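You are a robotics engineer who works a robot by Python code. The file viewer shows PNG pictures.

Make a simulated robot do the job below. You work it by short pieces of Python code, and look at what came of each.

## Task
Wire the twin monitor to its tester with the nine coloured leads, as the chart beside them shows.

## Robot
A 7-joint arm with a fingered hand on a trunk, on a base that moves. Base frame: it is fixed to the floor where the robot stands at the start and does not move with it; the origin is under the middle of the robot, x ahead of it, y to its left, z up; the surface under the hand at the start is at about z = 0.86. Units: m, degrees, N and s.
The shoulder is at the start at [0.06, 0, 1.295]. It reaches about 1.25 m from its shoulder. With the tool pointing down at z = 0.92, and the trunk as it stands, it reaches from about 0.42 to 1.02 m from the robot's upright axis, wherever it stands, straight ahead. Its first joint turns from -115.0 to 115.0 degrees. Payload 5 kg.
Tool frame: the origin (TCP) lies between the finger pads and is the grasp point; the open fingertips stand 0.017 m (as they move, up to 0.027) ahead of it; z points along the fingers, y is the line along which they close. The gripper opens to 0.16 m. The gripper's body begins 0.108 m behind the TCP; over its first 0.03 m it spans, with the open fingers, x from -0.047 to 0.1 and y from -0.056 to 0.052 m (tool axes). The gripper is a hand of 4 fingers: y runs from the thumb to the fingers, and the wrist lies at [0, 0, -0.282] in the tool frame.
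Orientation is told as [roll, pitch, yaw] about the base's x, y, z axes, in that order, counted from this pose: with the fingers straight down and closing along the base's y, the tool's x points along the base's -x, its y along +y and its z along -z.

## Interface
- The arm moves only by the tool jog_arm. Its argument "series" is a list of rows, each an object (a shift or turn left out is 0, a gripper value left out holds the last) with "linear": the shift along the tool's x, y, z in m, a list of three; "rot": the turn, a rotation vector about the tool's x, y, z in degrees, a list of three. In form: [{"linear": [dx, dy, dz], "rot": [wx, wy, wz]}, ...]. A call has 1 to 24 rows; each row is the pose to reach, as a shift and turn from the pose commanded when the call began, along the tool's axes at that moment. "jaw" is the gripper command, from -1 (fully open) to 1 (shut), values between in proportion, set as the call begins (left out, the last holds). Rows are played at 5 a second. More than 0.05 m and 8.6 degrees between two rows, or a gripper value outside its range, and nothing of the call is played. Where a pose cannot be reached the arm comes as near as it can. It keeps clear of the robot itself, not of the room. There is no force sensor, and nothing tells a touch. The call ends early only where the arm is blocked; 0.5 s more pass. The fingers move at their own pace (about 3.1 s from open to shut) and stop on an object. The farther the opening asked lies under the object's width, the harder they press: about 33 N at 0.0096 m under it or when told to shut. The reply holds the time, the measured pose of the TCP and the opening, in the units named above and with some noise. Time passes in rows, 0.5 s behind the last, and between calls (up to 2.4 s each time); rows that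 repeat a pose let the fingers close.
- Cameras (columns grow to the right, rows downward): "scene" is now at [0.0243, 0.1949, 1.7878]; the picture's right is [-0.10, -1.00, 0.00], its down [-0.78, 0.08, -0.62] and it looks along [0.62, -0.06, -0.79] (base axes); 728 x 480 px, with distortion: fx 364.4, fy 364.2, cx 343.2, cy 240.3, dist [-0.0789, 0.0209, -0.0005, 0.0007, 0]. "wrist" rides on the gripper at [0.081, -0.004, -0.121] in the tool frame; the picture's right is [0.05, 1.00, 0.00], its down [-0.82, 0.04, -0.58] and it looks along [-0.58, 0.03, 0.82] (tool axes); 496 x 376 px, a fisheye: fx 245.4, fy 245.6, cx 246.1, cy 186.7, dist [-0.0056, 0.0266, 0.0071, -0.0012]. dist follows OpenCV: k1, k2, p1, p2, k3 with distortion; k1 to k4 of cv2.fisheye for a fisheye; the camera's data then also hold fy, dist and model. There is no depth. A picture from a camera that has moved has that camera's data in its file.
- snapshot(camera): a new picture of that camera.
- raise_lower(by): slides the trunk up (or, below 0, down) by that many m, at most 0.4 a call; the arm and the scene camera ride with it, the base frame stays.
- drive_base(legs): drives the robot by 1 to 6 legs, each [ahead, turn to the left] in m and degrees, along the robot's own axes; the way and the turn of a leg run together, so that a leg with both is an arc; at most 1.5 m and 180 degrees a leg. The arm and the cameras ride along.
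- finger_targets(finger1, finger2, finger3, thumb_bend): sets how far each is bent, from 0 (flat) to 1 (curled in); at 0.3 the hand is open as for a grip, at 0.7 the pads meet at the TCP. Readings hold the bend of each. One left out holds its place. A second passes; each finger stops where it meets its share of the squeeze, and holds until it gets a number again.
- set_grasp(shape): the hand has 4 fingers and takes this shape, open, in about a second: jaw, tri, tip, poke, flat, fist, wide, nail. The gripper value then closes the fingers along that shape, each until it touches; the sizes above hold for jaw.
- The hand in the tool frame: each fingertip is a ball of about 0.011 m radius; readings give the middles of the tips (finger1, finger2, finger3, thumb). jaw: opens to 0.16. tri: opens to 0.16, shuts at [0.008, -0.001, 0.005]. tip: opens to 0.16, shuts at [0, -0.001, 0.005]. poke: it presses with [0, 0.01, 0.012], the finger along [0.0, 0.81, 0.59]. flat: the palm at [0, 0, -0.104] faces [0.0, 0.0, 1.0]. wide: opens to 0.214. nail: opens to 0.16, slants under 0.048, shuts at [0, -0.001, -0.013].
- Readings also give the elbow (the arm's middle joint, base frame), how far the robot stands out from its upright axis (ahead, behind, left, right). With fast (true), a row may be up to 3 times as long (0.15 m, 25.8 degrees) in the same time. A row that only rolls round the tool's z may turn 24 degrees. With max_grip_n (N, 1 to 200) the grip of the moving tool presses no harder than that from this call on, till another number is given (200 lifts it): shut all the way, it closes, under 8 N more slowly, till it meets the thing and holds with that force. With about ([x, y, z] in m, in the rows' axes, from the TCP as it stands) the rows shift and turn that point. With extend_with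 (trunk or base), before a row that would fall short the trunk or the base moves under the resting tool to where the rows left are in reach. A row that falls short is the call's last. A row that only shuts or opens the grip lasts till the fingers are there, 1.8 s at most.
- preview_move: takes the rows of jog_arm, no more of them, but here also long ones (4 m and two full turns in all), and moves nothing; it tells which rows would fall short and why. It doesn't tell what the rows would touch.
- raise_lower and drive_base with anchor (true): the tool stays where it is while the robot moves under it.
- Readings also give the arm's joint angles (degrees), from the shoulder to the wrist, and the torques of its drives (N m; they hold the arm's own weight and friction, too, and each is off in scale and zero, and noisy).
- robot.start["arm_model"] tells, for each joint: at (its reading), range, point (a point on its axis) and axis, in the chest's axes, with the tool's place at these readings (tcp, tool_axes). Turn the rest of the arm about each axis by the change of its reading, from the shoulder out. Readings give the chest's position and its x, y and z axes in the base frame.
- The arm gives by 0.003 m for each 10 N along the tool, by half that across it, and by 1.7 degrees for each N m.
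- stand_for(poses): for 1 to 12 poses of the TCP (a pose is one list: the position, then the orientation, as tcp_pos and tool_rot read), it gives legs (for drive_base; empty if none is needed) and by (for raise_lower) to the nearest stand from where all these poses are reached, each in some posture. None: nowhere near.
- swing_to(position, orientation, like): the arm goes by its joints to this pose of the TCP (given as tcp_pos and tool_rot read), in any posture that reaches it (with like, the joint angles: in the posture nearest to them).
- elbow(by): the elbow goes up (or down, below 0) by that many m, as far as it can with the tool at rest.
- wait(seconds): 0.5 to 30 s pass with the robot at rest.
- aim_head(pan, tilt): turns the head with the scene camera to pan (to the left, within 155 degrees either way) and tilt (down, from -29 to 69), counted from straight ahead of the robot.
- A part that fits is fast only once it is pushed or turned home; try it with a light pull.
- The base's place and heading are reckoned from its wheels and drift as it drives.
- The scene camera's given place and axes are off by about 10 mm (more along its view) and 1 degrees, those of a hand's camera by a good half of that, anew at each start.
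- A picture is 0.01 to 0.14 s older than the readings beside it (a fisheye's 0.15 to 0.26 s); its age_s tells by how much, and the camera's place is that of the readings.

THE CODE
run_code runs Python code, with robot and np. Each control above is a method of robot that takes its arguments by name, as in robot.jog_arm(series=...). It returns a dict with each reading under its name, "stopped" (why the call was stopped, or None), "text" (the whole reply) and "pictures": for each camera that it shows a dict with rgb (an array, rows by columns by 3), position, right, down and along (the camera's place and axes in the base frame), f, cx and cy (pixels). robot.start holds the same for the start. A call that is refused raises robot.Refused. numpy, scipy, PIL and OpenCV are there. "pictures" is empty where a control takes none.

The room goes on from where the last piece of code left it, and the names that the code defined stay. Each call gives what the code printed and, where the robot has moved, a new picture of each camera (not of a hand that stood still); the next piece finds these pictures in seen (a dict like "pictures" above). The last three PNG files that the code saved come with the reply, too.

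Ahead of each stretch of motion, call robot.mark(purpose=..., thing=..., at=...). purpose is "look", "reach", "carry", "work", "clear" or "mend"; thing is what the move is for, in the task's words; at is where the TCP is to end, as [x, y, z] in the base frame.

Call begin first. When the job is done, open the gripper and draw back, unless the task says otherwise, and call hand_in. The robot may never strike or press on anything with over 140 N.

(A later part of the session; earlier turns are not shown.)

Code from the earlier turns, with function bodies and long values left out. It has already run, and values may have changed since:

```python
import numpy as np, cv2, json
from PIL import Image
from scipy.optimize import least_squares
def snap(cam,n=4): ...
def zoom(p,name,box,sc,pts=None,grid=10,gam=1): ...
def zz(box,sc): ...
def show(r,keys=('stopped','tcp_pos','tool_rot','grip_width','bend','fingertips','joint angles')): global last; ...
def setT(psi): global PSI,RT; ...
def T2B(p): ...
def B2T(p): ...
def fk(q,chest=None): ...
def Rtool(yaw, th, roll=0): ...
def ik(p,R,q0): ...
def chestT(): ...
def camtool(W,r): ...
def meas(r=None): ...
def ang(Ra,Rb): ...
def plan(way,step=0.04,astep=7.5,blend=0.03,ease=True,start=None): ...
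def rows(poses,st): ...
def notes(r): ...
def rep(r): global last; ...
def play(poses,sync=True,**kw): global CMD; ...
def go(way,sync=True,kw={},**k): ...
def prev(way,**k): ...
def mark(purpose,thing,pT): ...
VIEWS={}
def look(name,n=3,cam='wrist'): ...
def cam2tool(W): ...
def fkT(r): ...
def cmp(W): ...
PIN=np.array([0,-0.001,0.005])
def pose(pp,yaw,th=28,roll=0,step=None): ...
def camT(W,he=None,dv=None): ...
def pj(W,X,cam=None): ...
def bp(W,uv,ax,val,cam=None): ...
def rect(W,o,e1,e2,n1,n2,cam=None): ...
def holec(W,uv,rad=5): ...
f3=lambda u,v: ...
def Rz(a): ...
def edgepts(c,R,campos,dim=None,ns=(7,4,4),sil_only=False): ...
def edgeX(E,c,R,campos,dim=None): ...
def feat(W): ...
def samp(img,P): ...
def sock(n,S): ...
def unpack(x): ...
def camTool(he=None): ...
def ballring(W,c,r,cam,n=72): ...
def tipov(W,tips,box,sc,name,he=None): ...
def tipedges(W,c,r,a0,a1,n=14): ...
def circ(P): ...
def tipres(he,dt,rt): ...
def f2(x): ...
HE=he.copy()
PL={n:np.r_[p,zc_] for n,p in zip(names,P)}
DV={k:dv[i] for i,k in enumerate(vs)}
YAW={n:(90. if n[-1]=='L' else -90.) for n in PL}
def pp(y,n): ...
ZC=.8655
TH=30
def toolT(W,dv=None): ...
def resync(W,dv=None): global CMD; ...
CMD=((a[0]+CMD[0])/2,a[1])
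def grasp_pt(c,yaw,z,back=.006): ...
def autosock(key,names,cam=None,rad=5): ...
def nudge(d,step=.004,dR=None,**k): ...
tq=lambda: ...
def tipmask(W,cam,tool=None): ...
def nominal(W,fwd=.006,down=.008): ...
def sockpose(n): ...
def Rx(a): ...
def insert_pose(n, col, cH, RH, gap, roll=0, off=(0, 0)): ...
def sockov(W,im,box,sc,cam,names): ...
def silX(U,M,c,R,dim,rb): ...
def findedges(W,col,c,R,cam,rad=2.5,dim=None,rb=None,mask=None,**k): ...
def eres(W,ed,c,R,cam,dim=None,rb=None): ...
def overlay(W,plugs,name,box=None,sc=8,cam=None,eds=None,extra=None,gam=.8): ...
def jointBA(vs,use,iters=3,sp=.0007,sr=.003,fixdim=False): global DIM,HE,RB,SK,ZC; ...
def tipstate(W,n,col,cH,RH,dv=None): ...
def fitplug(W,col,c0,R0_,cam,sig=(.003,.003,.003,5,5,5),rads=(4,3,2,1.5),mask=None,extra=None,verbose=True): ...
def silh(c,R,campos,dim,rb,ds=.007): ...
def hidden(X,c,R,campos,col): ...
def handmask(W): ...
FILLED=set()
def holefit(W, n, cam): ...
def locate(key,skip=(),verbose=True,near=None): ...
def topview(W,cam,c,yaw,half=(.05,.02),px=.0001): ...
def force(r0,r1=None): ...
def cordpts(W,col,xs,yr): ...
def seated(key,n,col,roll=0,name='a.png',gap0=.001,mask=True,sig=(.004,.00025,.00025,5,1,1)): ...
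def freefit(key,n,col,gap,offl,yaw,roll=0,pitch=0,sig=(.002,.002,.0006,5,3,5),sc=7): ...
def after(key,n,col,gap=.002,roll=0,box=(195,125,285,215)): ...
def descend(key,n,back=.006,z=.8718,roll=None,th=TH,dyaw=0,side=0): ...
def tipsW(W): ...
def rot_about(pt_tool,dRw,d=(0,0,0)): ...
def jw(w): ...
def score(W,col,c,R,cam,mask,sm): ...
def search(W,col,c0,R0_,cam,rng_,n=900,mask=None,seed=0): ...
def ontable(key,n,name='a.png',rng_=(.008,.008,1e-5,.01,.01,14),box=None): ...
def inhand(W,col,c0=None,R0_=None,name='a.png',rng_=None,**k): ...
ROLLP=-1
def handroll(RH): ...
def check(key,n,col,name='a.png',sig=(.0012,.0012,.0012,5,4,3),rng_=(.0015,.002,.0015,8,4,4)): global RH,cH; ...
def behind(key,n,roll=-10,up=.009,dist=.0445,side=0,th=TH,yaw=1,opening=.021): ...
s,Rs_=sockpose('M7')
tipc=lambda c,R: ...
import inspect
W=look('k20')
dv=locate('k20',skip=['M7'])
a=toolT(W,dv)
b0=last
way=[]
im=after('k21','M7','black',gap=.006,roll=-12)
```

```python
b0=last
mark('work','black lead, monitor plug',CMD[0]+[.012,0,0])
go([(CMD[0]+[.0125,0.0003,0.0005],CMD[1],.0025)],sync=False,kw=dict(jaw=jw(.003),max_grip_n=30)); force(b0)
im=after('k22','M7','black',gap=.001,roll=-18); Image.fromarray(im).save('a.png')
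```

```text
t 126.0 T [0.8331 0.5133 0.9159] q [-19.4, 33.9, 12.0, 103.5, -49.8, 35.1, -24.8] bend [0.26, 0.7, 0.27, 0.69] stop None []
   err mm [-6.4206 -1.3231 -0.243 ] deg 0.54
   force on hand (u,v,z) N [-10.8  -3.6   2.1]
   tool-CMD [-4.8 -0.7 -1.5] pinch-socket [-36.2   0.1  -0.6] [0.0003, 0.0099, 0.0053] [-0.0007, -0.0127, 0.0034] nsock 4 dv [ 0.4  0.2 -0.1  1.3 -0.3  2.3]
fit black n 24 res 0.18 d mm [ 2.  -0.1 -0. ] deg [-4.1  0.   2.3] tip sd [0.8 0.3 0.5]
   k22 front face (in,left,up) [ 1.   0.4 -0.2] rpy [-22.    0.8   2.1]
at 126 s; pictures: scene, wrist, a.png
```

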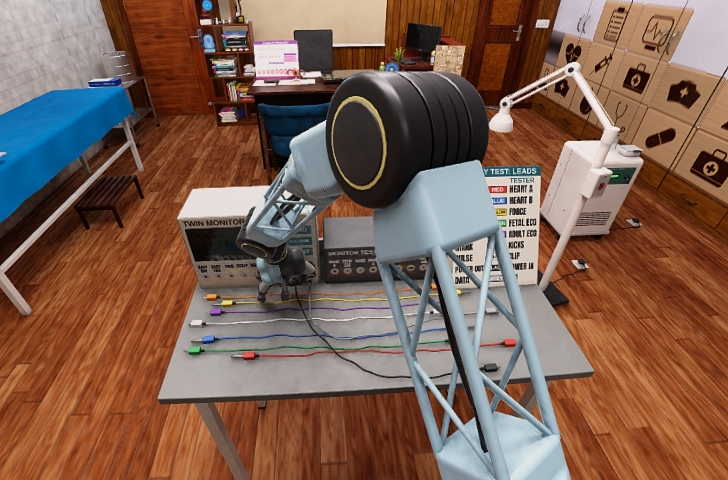

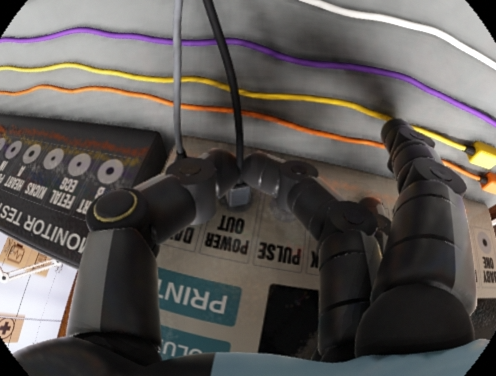

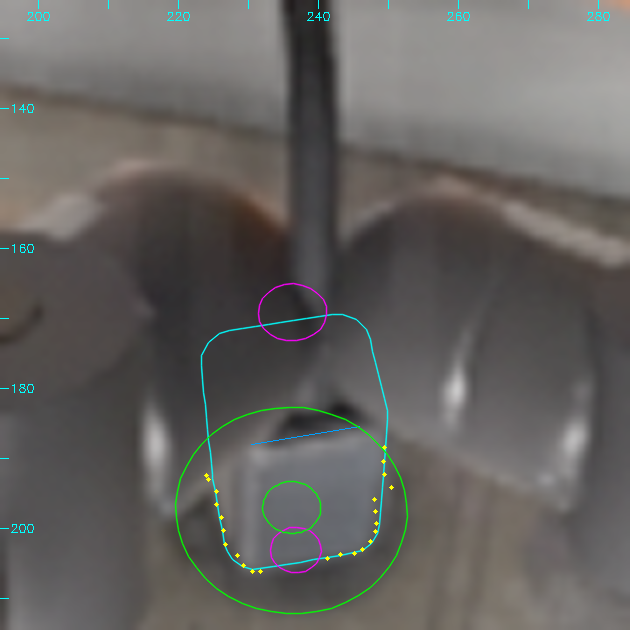

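```python
mark('work','black lead, monitor plug',CMD[0]+[-.009,0,0])
go([(CMD[0]+[-.009,0,0],CMD[1],.004)],sync=False,kw=dict(max_grip_n=10)); force(b0)
im=after('k23','M7','black',gap=.0,roll=-20); Image.fromarray(im).save('a.png')
```

```text
t 127.1 T [0.8319 0.5131 0.9178] q [-19.8, 33.4, 11.6, 104.3, -50.3, 34.6, -24.0] bend [0.28, 0.7, 0.27, 0.69] stop None []
   err mm [ 1.4144 -1.4356  1.657 ] deg 0.23
   force on hand (u,v,z) N [ 8.1  0.7 -1.9]
   tool-CMD [ 2.8 -0.8 -0.5] pinch-socket [-37.7   0.    0.4] [-0.0005, 0.0107, 0.0056] [0.0006, -0.0133, 0.0043] nsock 4 dv [ 0.1 -0.8  0.5 -2.  -1.6  0.1]
fit black n 27 res 0.11 d mm [ 0.8 -0.3 -0.1] deg [-1.7  0.1  3. ] tip sd [0.9 0.3 0.5]
   k23 front face (in,left,up) [ 0.8  0.3 -0.3] rpy [-21.7   1.2   2.8]
at 127 s; pictures: scene, wrist, a.png
```

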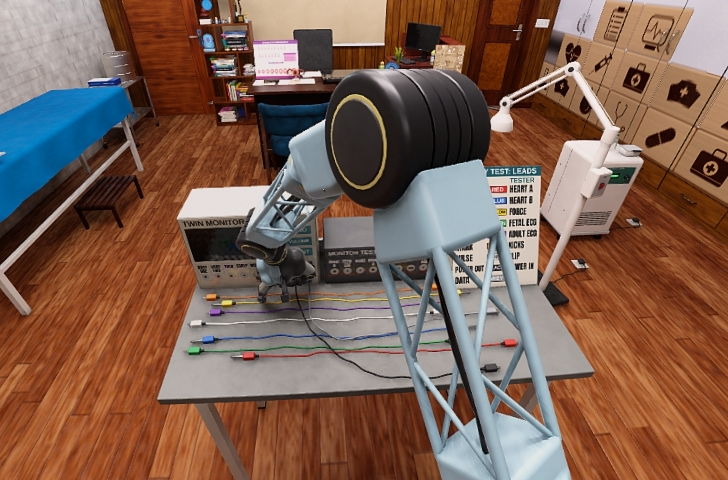

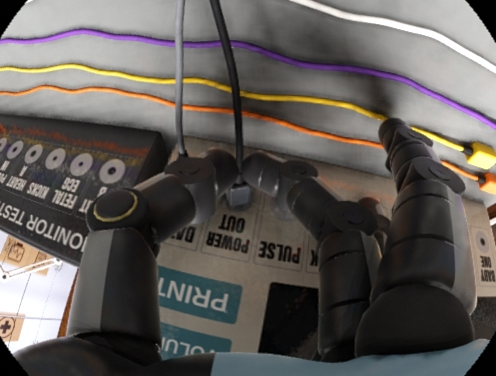

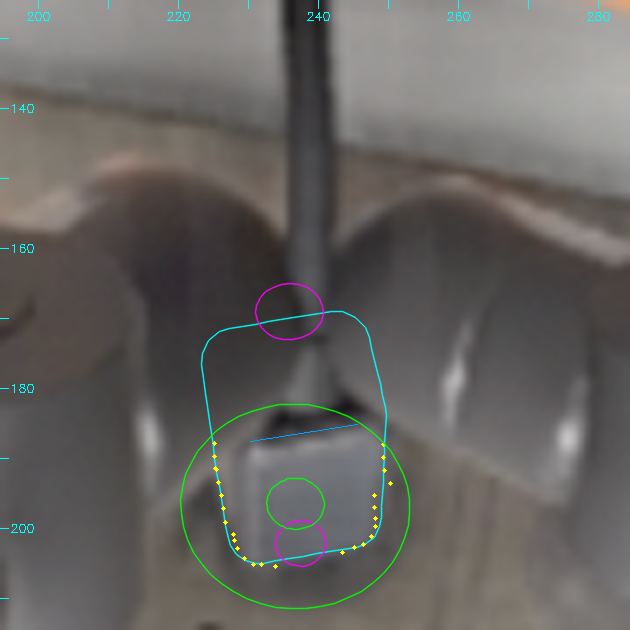

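```python
FILLED.add('M7')
print({k:(v.round(4).tolist(),round(YAW[k],1)) for k,v in PL.items()})
S=snap('scene',4)
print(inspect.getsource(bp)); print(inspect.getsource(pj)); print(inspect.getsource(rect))
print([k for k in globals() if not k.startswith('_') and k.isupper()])
zoom(S,'a.png',(170,270,350,380),6)
zoom(S,'b.png',(380,270,560,390),6)
```

```text
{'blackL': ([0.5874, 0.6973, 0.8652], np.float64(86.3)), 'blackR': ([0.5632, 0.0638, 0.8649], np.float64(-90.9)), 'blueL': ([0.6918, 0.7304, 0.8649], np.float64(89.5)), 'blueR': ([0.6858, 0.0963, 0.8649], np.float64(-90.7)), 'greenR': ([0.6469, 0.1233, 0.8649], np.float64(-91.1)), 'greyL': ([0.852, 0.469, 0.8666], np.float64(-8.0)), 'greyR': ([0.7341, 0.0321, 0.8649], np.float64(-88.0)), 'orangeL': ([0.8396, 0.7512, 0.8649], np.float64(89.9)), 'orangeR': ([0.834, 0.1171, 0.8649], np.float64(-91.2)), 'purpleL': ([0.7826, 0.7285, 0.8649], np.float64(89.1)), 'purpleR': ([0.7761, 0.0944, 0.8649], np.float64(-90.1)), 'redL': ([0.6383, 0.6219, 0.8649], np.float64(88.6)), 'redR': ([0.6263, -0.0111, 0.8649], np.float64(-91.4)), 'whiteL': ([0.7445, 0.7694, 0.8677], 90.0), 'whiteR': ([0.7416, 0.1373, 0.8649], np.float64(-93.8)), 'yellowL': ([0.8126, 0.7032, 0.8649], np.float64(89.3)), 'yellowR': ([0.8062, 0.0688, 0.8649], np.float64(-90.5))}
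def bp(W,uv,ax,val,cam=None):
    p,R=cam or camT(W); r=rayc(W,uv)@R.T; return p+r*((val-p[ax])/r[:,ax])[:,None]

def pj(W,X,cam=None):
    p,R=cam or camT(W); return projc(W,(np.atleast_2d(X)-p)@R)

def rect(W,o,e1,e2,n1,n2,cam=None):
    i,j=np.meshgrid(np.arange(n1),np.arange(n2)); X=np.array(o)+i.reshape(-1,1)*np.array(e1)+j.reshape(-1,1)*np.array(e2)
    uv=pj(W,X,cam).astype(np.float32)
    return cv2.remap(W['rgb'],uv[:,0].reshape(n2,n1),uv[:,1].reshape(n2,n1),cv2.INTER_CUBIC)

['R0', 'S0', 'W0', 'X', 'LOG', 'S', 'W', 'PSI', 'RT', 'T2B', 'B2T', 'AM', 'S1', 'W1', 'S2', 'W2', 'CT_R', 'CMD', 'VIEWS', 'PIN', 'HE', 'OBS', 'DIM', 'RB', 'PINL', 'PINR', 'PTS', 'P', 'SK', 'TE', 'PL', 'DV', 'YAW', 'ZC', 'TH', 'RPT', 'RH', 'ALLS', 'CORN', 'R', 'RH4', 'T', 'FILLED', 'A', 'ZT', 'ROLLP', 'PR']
at 127 s; pictures: a.png, b.png
```

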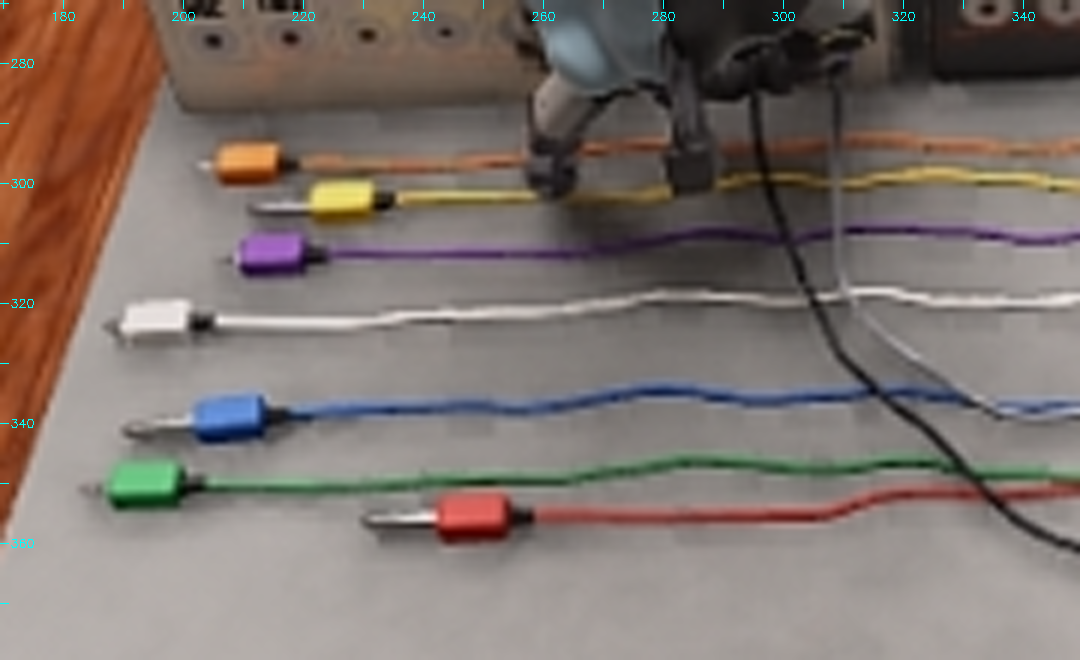

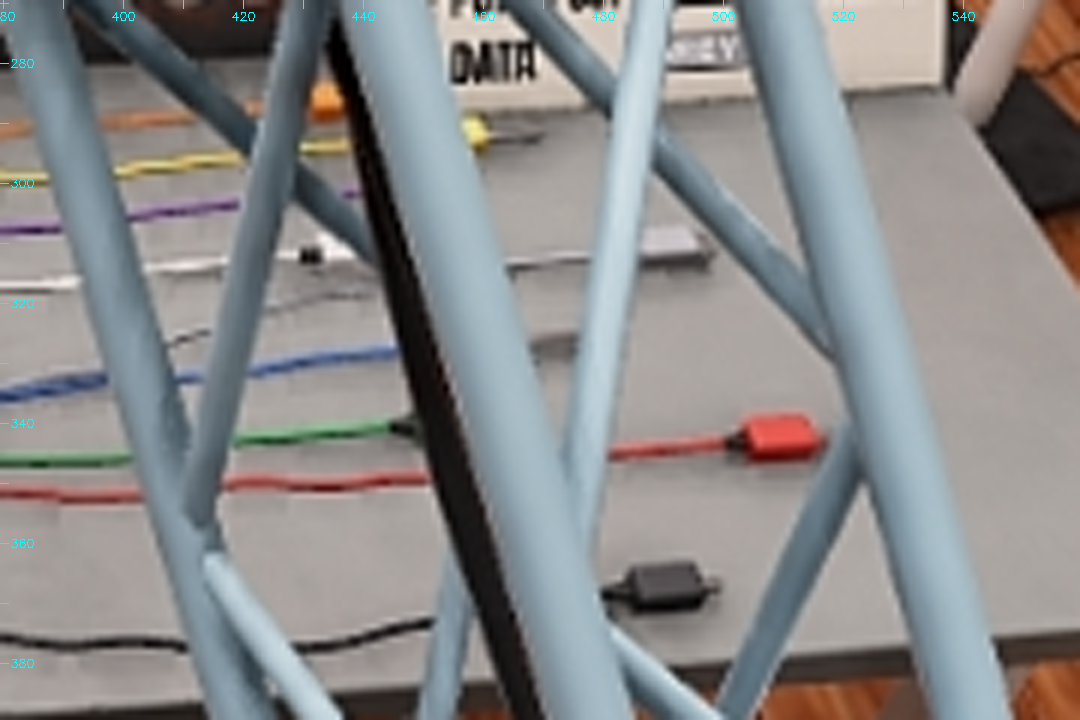

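```python
uv={'orangeL':(210.3,296.2),'yellowL':(226,302.2),'purpleL':(214.4,311),'whiteL':(195.3,322),'blueL':(207.2,338.2),'greenL':(193.3,349.8),'redL':(247.8,355)}
E={k:bp(S,np.array([v],float),2,ZC)[0] for k,v in uv.items()}
for k in E: print(k,E[k].round(4),((PL[k]-E[k])*1000).round(1) if k in PL else None)
off=np.mean([PL[k]-E[k] for k in('blueL','purpleL','orangeL','yellowL','redL')],0)
PL['greenL']=E['greenL']+off; YAW['greenL']=89.; print(PL['greenL'],E['whiteL']+off)
PL['whiteL']=(E['whiteL']+off); YAW['whiteL']=89.5
resync(VIEWS['k23'],DV['k23'])
pin=CMD[0]+CMD[1]@PIN
g=grasp_pt(PL['whiteL'],YAW['whiteL'],.8738+.013,.007)
way=[pose(pin+[-.004,0,.022],1,25,-10,step=.012),pose(pin+[-.04,.04,.045],18,27,-5,step=.03),pose(g+[0,-.02,.035],85,TH,ROLLP),pose(g,YAW['whiteL']+6,TH,ROLLP,step=.02)]
prev(way)
```

```text
orangeL [0.8258 0.7424 0.8649] [13.9  8.8  0. ]
yellowL [0.7997 0.6952 0.8649] [12.9  7.9  0. ]
purpleL [0.771  0.7213 0.8649] [11.6  7.2 -0. ]
whiteL [0.7379 0.7643 0.8649] [6.5 5.1 2.9]
blueL [0.6842 0.7234 0.8649] [7.6 7.  0. ]
greenL [0.6526 0.7506 0.8649] None
redL [0.6278 0.6179 0.8649] [10.5  4.   0. ]
[0.6639 0.7576 0.8649] [0.7492 0.7713 0.8649]
17 rows
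every row is in reach
fingertips at the last pose, as now bent (base frame): [[0.903, 0.377, 0.87], [0.99, 0.374, 0.886], [0.92, 0.425, 0.901], [1.012, 0.365, 0.888]]
at 127 s; pictures: scene, wrist
```

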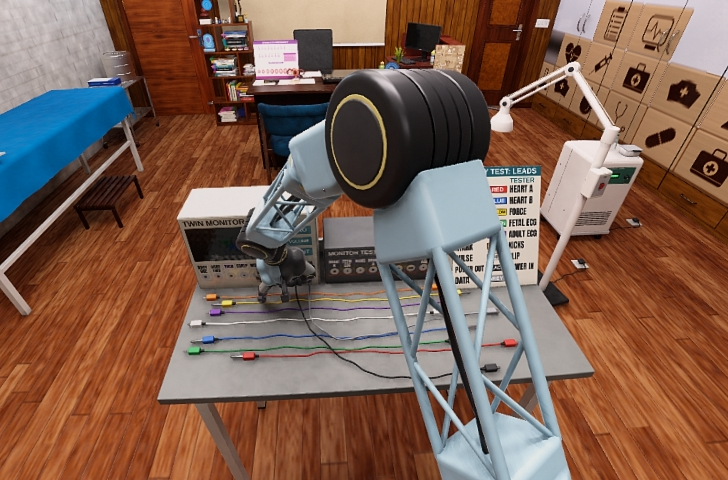

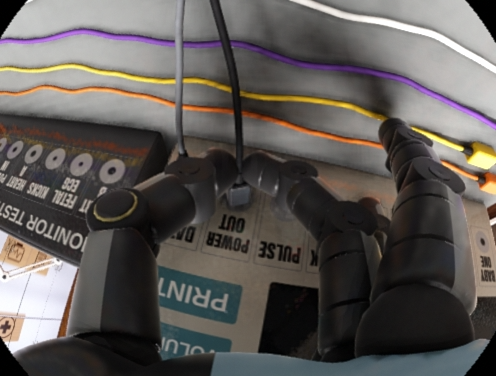

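```python
PL['whiteL']=np.array([.7475,.7715,ZC]); PL['greenL']=np.array([.660,.7575,ZC])
g=grasp_pt(PL['whiteL'],YAW['whiteL'],.8738+.013,.007)
way=[pose(pin+[-.004,0,.022],1,25,-10,step=.012),pose(pin+[-.04,.04,.045],18,27,-5,step=.03),pose(g+[0,-.02,.035],85,TH,ROLLP),pose(g,YAW['whiteL']+6,TH,ROLLP,step=.02)]
mark('reach','white lead, monitor plug',way[-1][0])
play([CMD]+plan(way),sync=False,jaw=jw(.020),max_grip_n=30)
W=look('w1'); ontable('w1','whiteL');
```

```text
t 131.8 T [0.7416 0.7615 0.8908] q [8.1, 62.4, 65.7, 93.6, -45.8, 39.6, -121.9] bend [0.02, 0.65, 0.01, 0.65] stop None []
   err mm [-5.0211 -0.3614 -0.312 ] deg 0.22
fit white n 47 res 0.29 d mm [ 2.  -0.1  0.6] deg [ 0.7 -0.7 -0.1] tip sd [0.8 0.2 0.5]
   whiteL [0.7461 0.7715 0.8654] 90.8 pinch [0.7428 0.764  0.886 ] tool-CMD [-4.6 -0.5 -0.8] 0.31
at 132 s; pictures: scene, wrist, a.png
```

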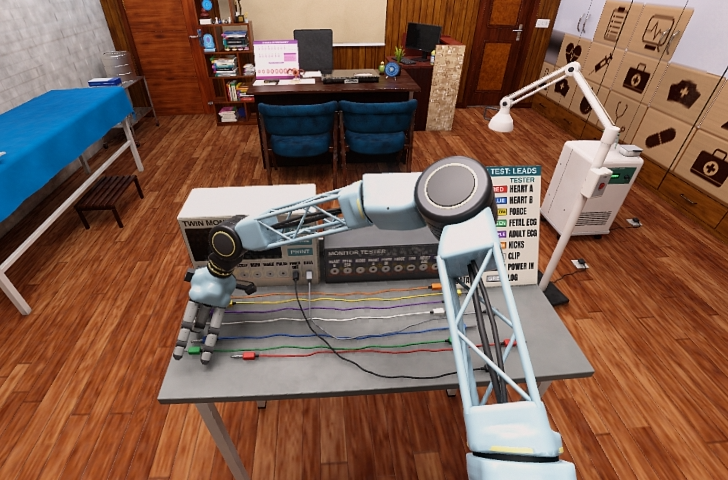

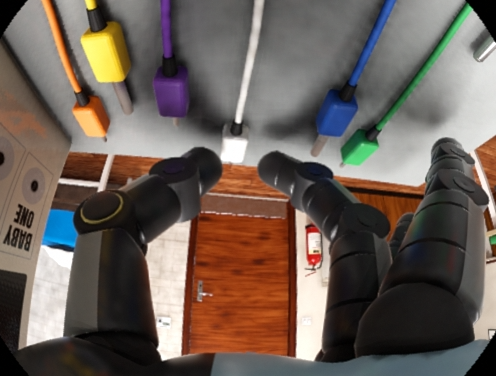

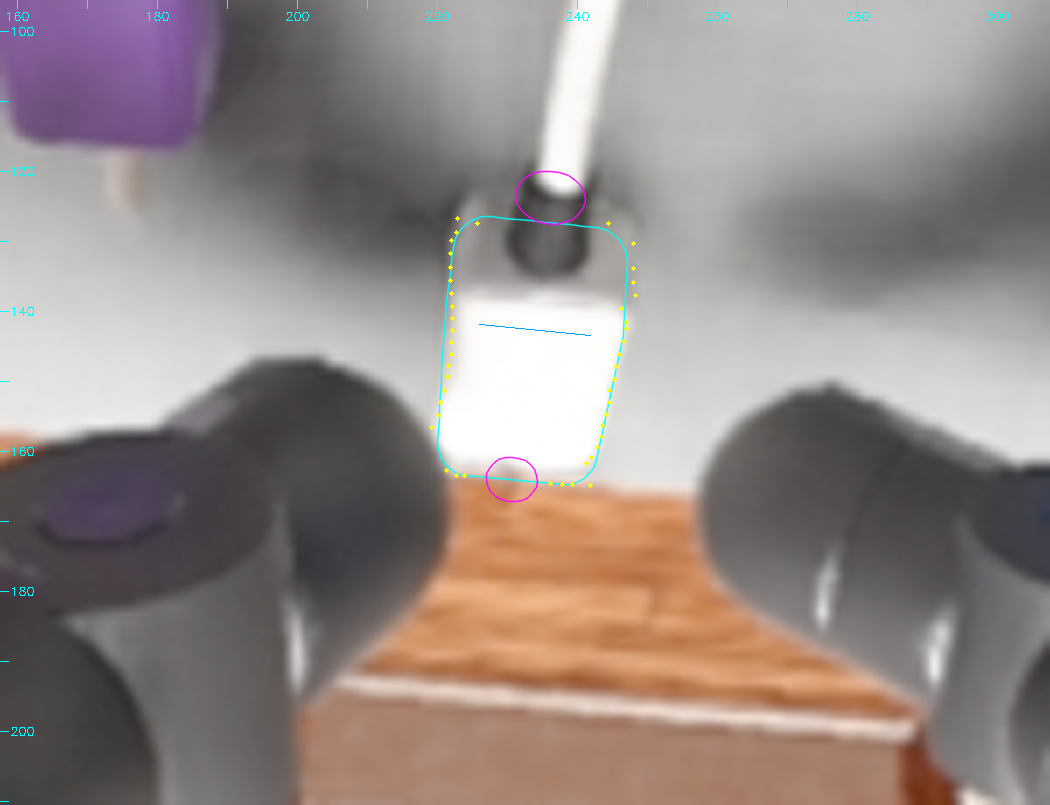

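```python
W=VIEWS['w1']; cam=camT(W); m=tipmask(W,None); res=[];eds=[]
c,R,ed=fitplug(W,'white',np.array([.7461,.7672,ZC]),Rz(90.5),cam,sig=(.002,.003,.0007,1,1,5),mask=m,rads=(1.5,1.2,1.2)); res.append(('white',c,R)); eds.append(ed); print(c,np.degrees(np.arctan2(R[1,0],R[0,0])))
for n in('purpleL','blueL','greenL','yellowL','orangeL'):
    p0=PL[n].copy(); c,R=ontable('w1',n,name=None); res.append((n[:-1],c,R)); print('   moved',((c-p0)*1000).round(1))
overlay(W,res,'a.png',(60,10,400,180),4,cam,eds,gam=.7); overlay(W,res[:1],'b.png',(200,105,270,180),12,cam,eds,gam=1.5);
```

```text
fit white n 51 res 0.22 d mm [ 1.2 -0.   0.5] deg [ 1.  -1.2  0.2] tip sd [0.6 0.2 0.4]
[0.7461 0.7684 0.8654] 90.70621195876564
fit purple n 67 res 0.12 d mm [ 0.3 -0.1 -0.5] deg [-0.3  0.1  1. ] tip sd [0.3 0.1 0.3]
   purpleL [0.7824 0.7265 0.8643] 89.7 pinch [0.7428 0.764  0.886 ] tool-CMD [-4.6 -0.5 -0.8] 0.31
   moved [-0.2 -2.  -0.5]
fit blue n 63 res 0.11 d mm [-0.4 -0.2  0. ] deg [ 0.1 -0.1  0.6] tip sd [0.3 0.3 0.4]
   blueL [0.693  0.7269 0.8649] 93.5 pinch [0.7428 0.764  0.886 ] tool-CMD [-4.6 -0.5 -0.8] 0.31
   moved [ 1.2 -3.5  0. ]
fit green n 56 res 0.06 d mm [ 0.6 -0.2  0.1] deg [-0.2  0.2 -1.5] tip sd [0.5 0.3 0.3]
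   greenL [0.6615 0.7546 0.865 ] 88.4 pinch [0.7428 0.764  0.886 ] tool-CMD [-4.6 -0.5 -0.8] 0.31
   moved [ 1.5 -2.9  0.1]
fit yellow n 75 res 0.11 d mm [-0.3  1.   1.3] deg [ 0.2  0.6 -3.5] tip sd [0.2 0.3 0.4]
   yellowL [0.8113 0.6995 0.8662] 90.6 pinch [0.7428 0.764  0.886 ] tool-CMD [-4.6 -0.5 -0.8] 0.31
   moved [-1.3 -3.7  1.3]
fit orange n 55 res 0.08 d mm [-0.4  0.4  0.3] deg [-0.3 -0.2 -5.5] tip sd [0.4 0.3 0.3]
   orangeL [0.8392 0.7484 0.8652] 89.3 pinch [0.7428 0.764  0.886 ] tool-CMD [-4.6 -0.5 -0.8] 0.31
   moved [-0.4 -2.9  0.3]
at 132 s; pictures: a.png, b.png
```

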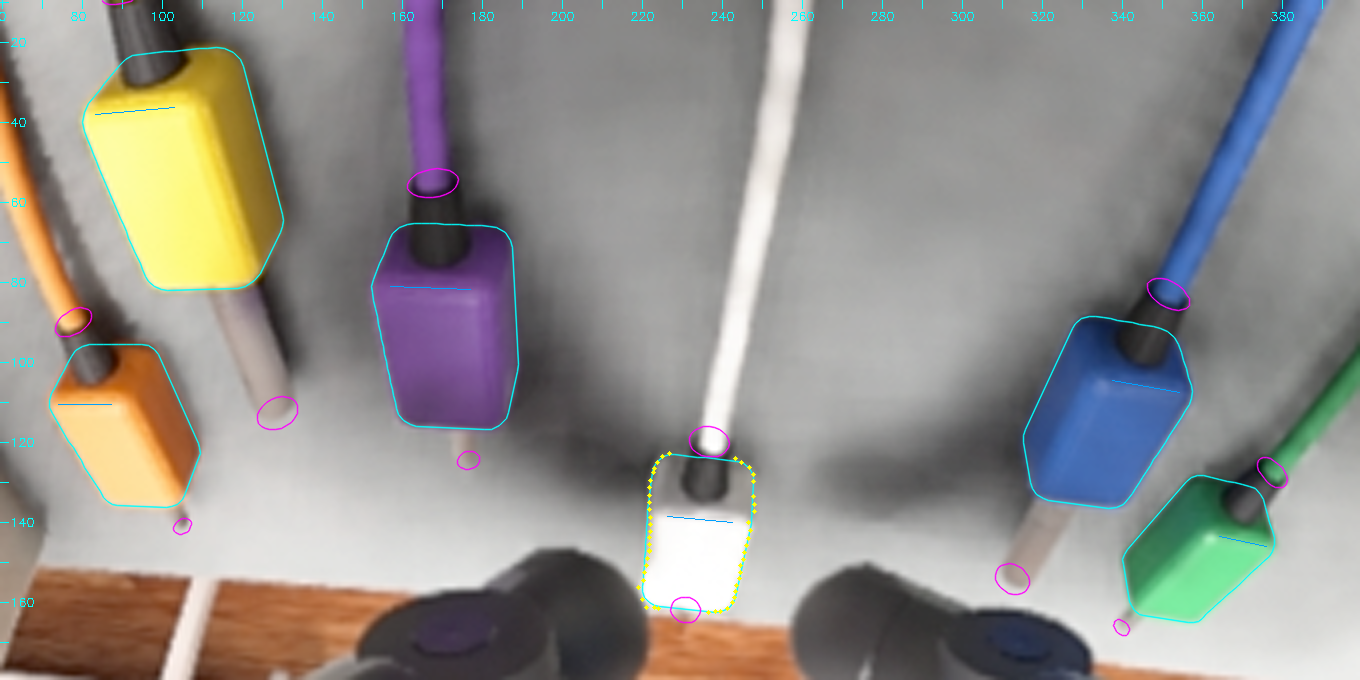

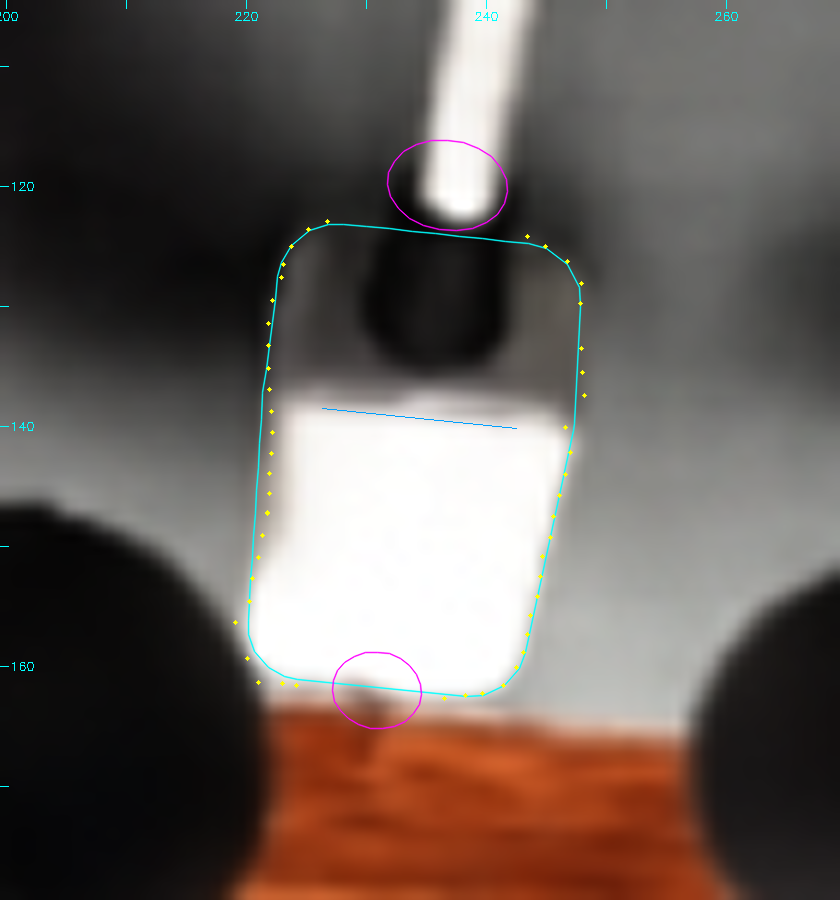

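```python
PL['whiteL']=np.array([.7461,.7680,ZC]); YAW['whiteL']=90.7
def descend2(key,n,back=.007,z=.8738,roll=None,th=TH,dyaw=0,side=0,opening=.0235):
    resync(VIEWS[key],DV[key]); yw=YAW[n]+dyaw; g=grasp_pt(PL[n],YAW[n],z,back)+side*Rz(yw)[:,1]; rl=ROLLP if roll is None else roll
    way=[pose(g+[0,0,.008],yw,th,rl,step=.007),pose(g,yw,th,rl,step=.004)]; b=last
    mark('reach',NAME(n),way[-1][0]); go(way,sync=False,kw=dict(jaw=jw(opening))); return force(b)
NAME=lambda n:n[:-1]+' lead, '+('monitor plug' if n[-1]=='L' else 'tester plug')
descend2('w1','whiteL',dyaw=6)
W=look('w2'); print(last['fingertips']); c0=PL['whiteL'].copy(); ontable('w2','whiteL',rng_=(.0015,.0015,1e-5,.01,.01,2));
```

```text
t 133.3 T [0.7455 0.7572 0.88  ] q [8.4, 63.8, 65.7, 93.1, -46.1, 39.6, -123.8] bend [0.02, 0.64, 0.01, 0.64] stop None []
   err mm [ 0.123  -1.1674  1.888 ] deg 0.15
   force on hand (u,v,z) N [1.7 0.2 0.1]
[[0.0297, 0.1235, -0.0149], [0.0003, 0.0232, 0.0065], [-0.0302, 0.1245, -0.0153], [0.0, -0.0245, 0.0039]]
fit white n 52 res 0.11 d mm [ 0.4 -0.2  0.9] deg [ 0.6 -1.5 -1.3] tip sd [0.7 0.1 0.3]
   whiteL [0.7454 0.771  0.8658] 89.0 pinch [0.7471 0.7607 0.8747] tool-CMD [ 0.9 -0.3  0.9] 0.09
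at 133 s; pictures: scene, wrist, a.png
```

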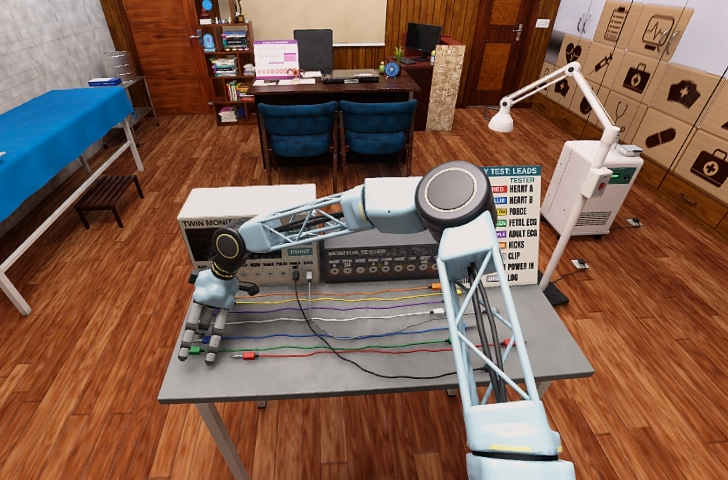

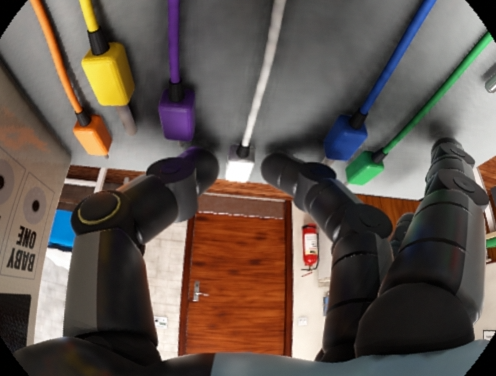

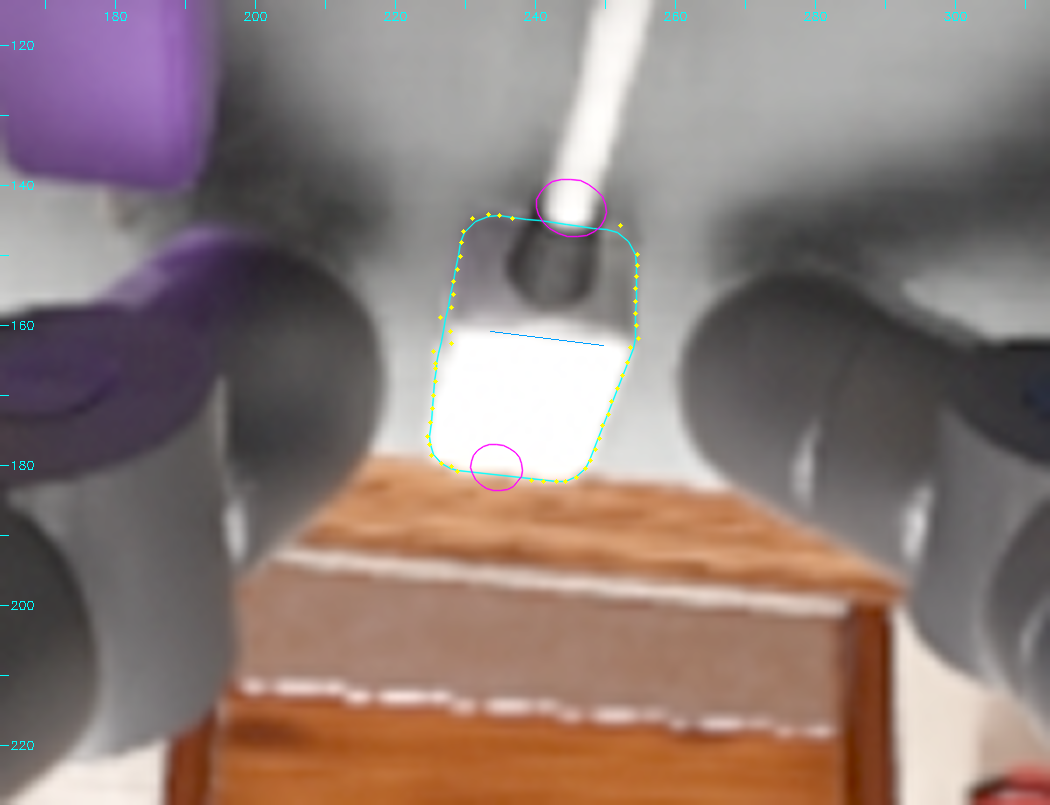

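```python
def jointfit(key,names,sigc=(.0012,.0012,.0012)):
    # camera shift from plugs whose places are known
    W=VIEWS[key]; m=tipmask(W,None); dv=np.zeros(6)
    for rad in(3,2,1.5):
        cam=camT(W,HE,dv); eds={n:findedges(W,n[:-1],PL[n],Rz(YAW[n]),cam,rad=rad,mask=m) for n in names}
        def F(x):
            c=camT(W,HE,x); r=[x[:3]/np.array(sigc),x[3:]/.004]
            for n in names: z=eres(W,eds[n],PL[n],Rz(YAW[n]),c)/.4; r.append(z/(1+.7*z*z)**.25*.5)
            return np.concatenate(r)
        dv=least_squares(F,dv,x_scale=.001).x
    print('dv',(dv*1000).round(1)); DV[key]=dv; return dv
jointfit('w2',['purpleL','blueL','greenL','yellowL','orangeL'])
PL['whiteL']=c0.copy(); ontable('w2','whiteL',rng_=(.0015,.0015,1e-5,.01,.01,2),name=None);
W=VIEWS['w2']; cam=camT(W,HE,DV['w2'])
for z in (ZC-.001,ZC,ZC+.001):
    c,R,ed=fitplug(W,'white',np.r_[PL['whiteL'][:2],z],Rz(90),cam,sig=(.003,.003,.00005,.3,.3,5),mask=tipmask(W,None),rads=(2,1.5,1.2)); print(c)
```

```text
dv [ 0.4 -0.8 -1.7 -1.5  2.3 -0.4]
fit white n 52 res 0.12 d mm [ 0.6 -0.1  0.1] deg [ 1.  -0.9  0.2] tip sd [0.7 0.1 0.3]
   whiteL [0.7461 0.7692 0.865 ] 89.3 pinch [0.7476 0.7598 0.8734] tool-CMD [ 1.5 -1.2 -0.4] 0.07
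fit white n 50 res 0.25 d mm [2.2 0.3 0. ] deg [ 0.1 -0.3 -1.2] tip sd [0.3 0.2 0.1]
[0.7458 0.7714 0.8639]
fit white n 50 res 0.16 d mm [0.3 0.  0. ] deg [ 0.2 -0.2 -0.8] tip sd [0.2 0.1 0.1]
[0.746  0.7695 0.8649]
fit white n 52 res 0.21 d mm [-1.6 -0.2 -0. ] deg [ 0.1 -0.1 -0.4] tip sd [0.2 0.1 0.1]
[0.7463 0.7676 0.8659]
at 133 s; pictures: none, as the robot has not moved
```

```python
b0=last
play([(CMD[0]+[-.0015,.0025,-.0005],CMD[1])],sync=False,jaw=jw(.0195)); force(b0)
play([CMD],sync=False,jaw=1,max_grip_n=6); force(b0)
W=look('w3'); print(last['fingertips'],last['grip_width'])
cH,RH=inhand(W,'white',*nominal(W,.007,.009)[:1],nominal(W)[1]@Rz(-5),rng_=(.002,.002,.002,6,4,5),sig=(.002,.002,.002,4,3,4),rads=(2,1.5,1.2))
```

```text
t 133.9 T [0.7435 0.7608 0.8794] q [8.1, 63.7, 65.5, 93.1, -46.2, 39.5, -123.5] bend [0.04, 0.68, 0.04, 0.65] stop None []
   err mm [-0.4128 -0.096   1.788 ] deg 0.15
   force on hand (u,v,z) N [-0.1 -0.2  0.9]
t 134.6 T [0.7428 0.7619 0.8809] q [8.1, 63.8, 65.7, 92.9, -45.8, 40.0, -123.6] bend [0.11, 0.68, 0.16, 0.66] stop None []
   err mm [-1.153   0.9913  3.288 ] deg 0.23
   force on hand (u,v,z) N [-2.4 -2.9  3.9]
[[0.0302, 0.1136, -0.0058], [-0.0005, 0.0153, 0.0047], [-0.0301, 0.1092, -0.0026], [-0.0008, -0.0191, 0.0036]] 0.0155
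fit white n 28 res 0.23 d mm [-2.  -0.8  0.9] deg [ 1.5  0.3 -1.2] tip sd [1.  1.1 0.4]
  centre from pinch (plug axes) mm [ 3.2  1.1 -8.2] rpy in hand [ 0.6  0.2 -2.5] tip dist 34.4
at 135 s; pictures: scene, wrist, a.png
```

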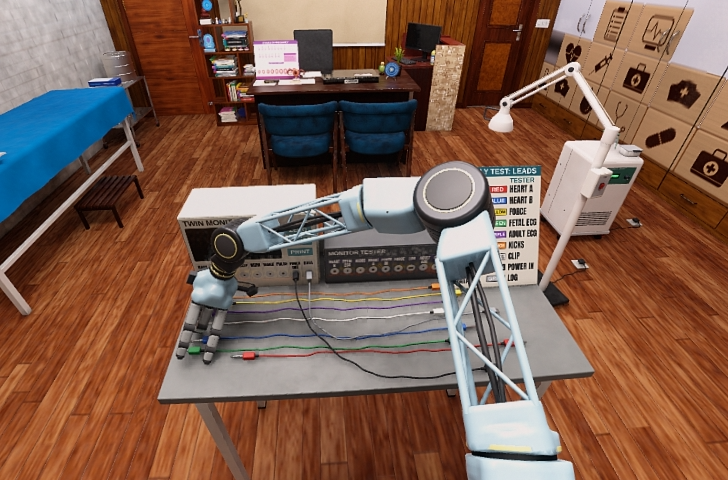

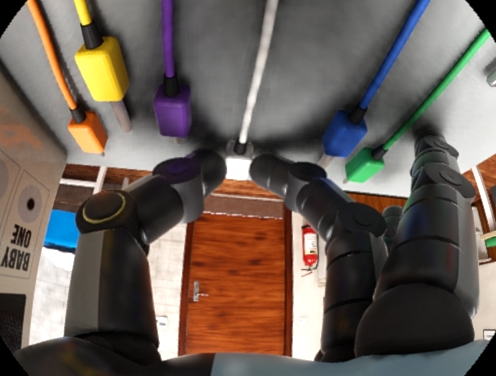

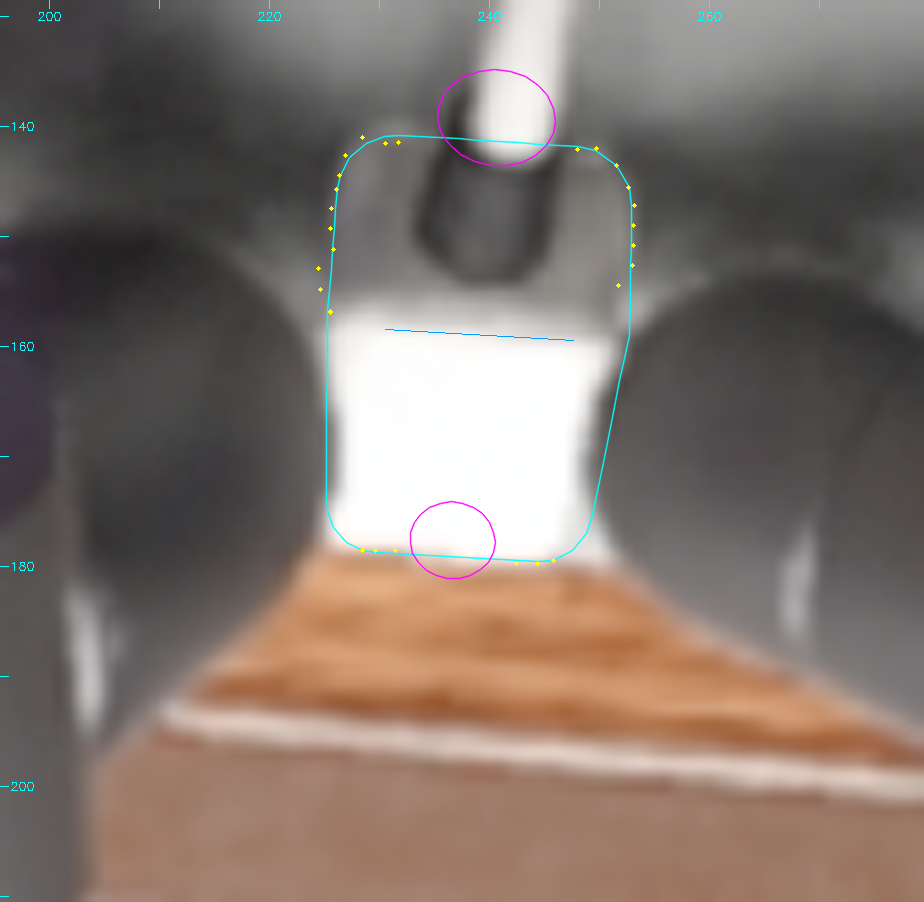

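```python
play([CMD],sync=False,jaw=jw(.009),max_grip_n=8); force(b0)
W=look('w4'); print(last['fingertips'],last['grip_width'])
cH,RH=inhand(W,'white',*nominal(W,.006,.009)[:1],nominal(W)[1]@Rz(-5),sig=(.002,.002,.002,4,3,4),rads=(2,1.5,1.2))
```

```text
t 135.3 T [0.743  0.7617 0.881 ] q [8.1, 64.0, 65.8, 92.6, -45.6, 40.5, -123.7] bend [0.13, 0.68, 0.26, 0.66] stop None []
   err mm [-0.9336  0.7636  3.388 ] deg 0.67
   force on hand (u,v,z) N [-2.5 -2.4  5. ]
[[0.0303, 0.1109, -0.004], [-0.0005, 0.0153, 0.0047], [-0.0308, 0.0946, 0.0045], [0.0006, -0.0194, 0.0047]] 0.0136
fit white n 28 res 0.12 d mm [-2.1  0.3  0.7] deg [ 0.4 -1.8  1.5] tip sd [1.  0.5 0.4]
  centre from pinch (plug axes) mm [ 3.6  1.3 -8.4] rpy in hand [ 0.4 -1.8 -3.5] tip dist 34.7
at 135 s; pictures: scene, wrist, a.png
```

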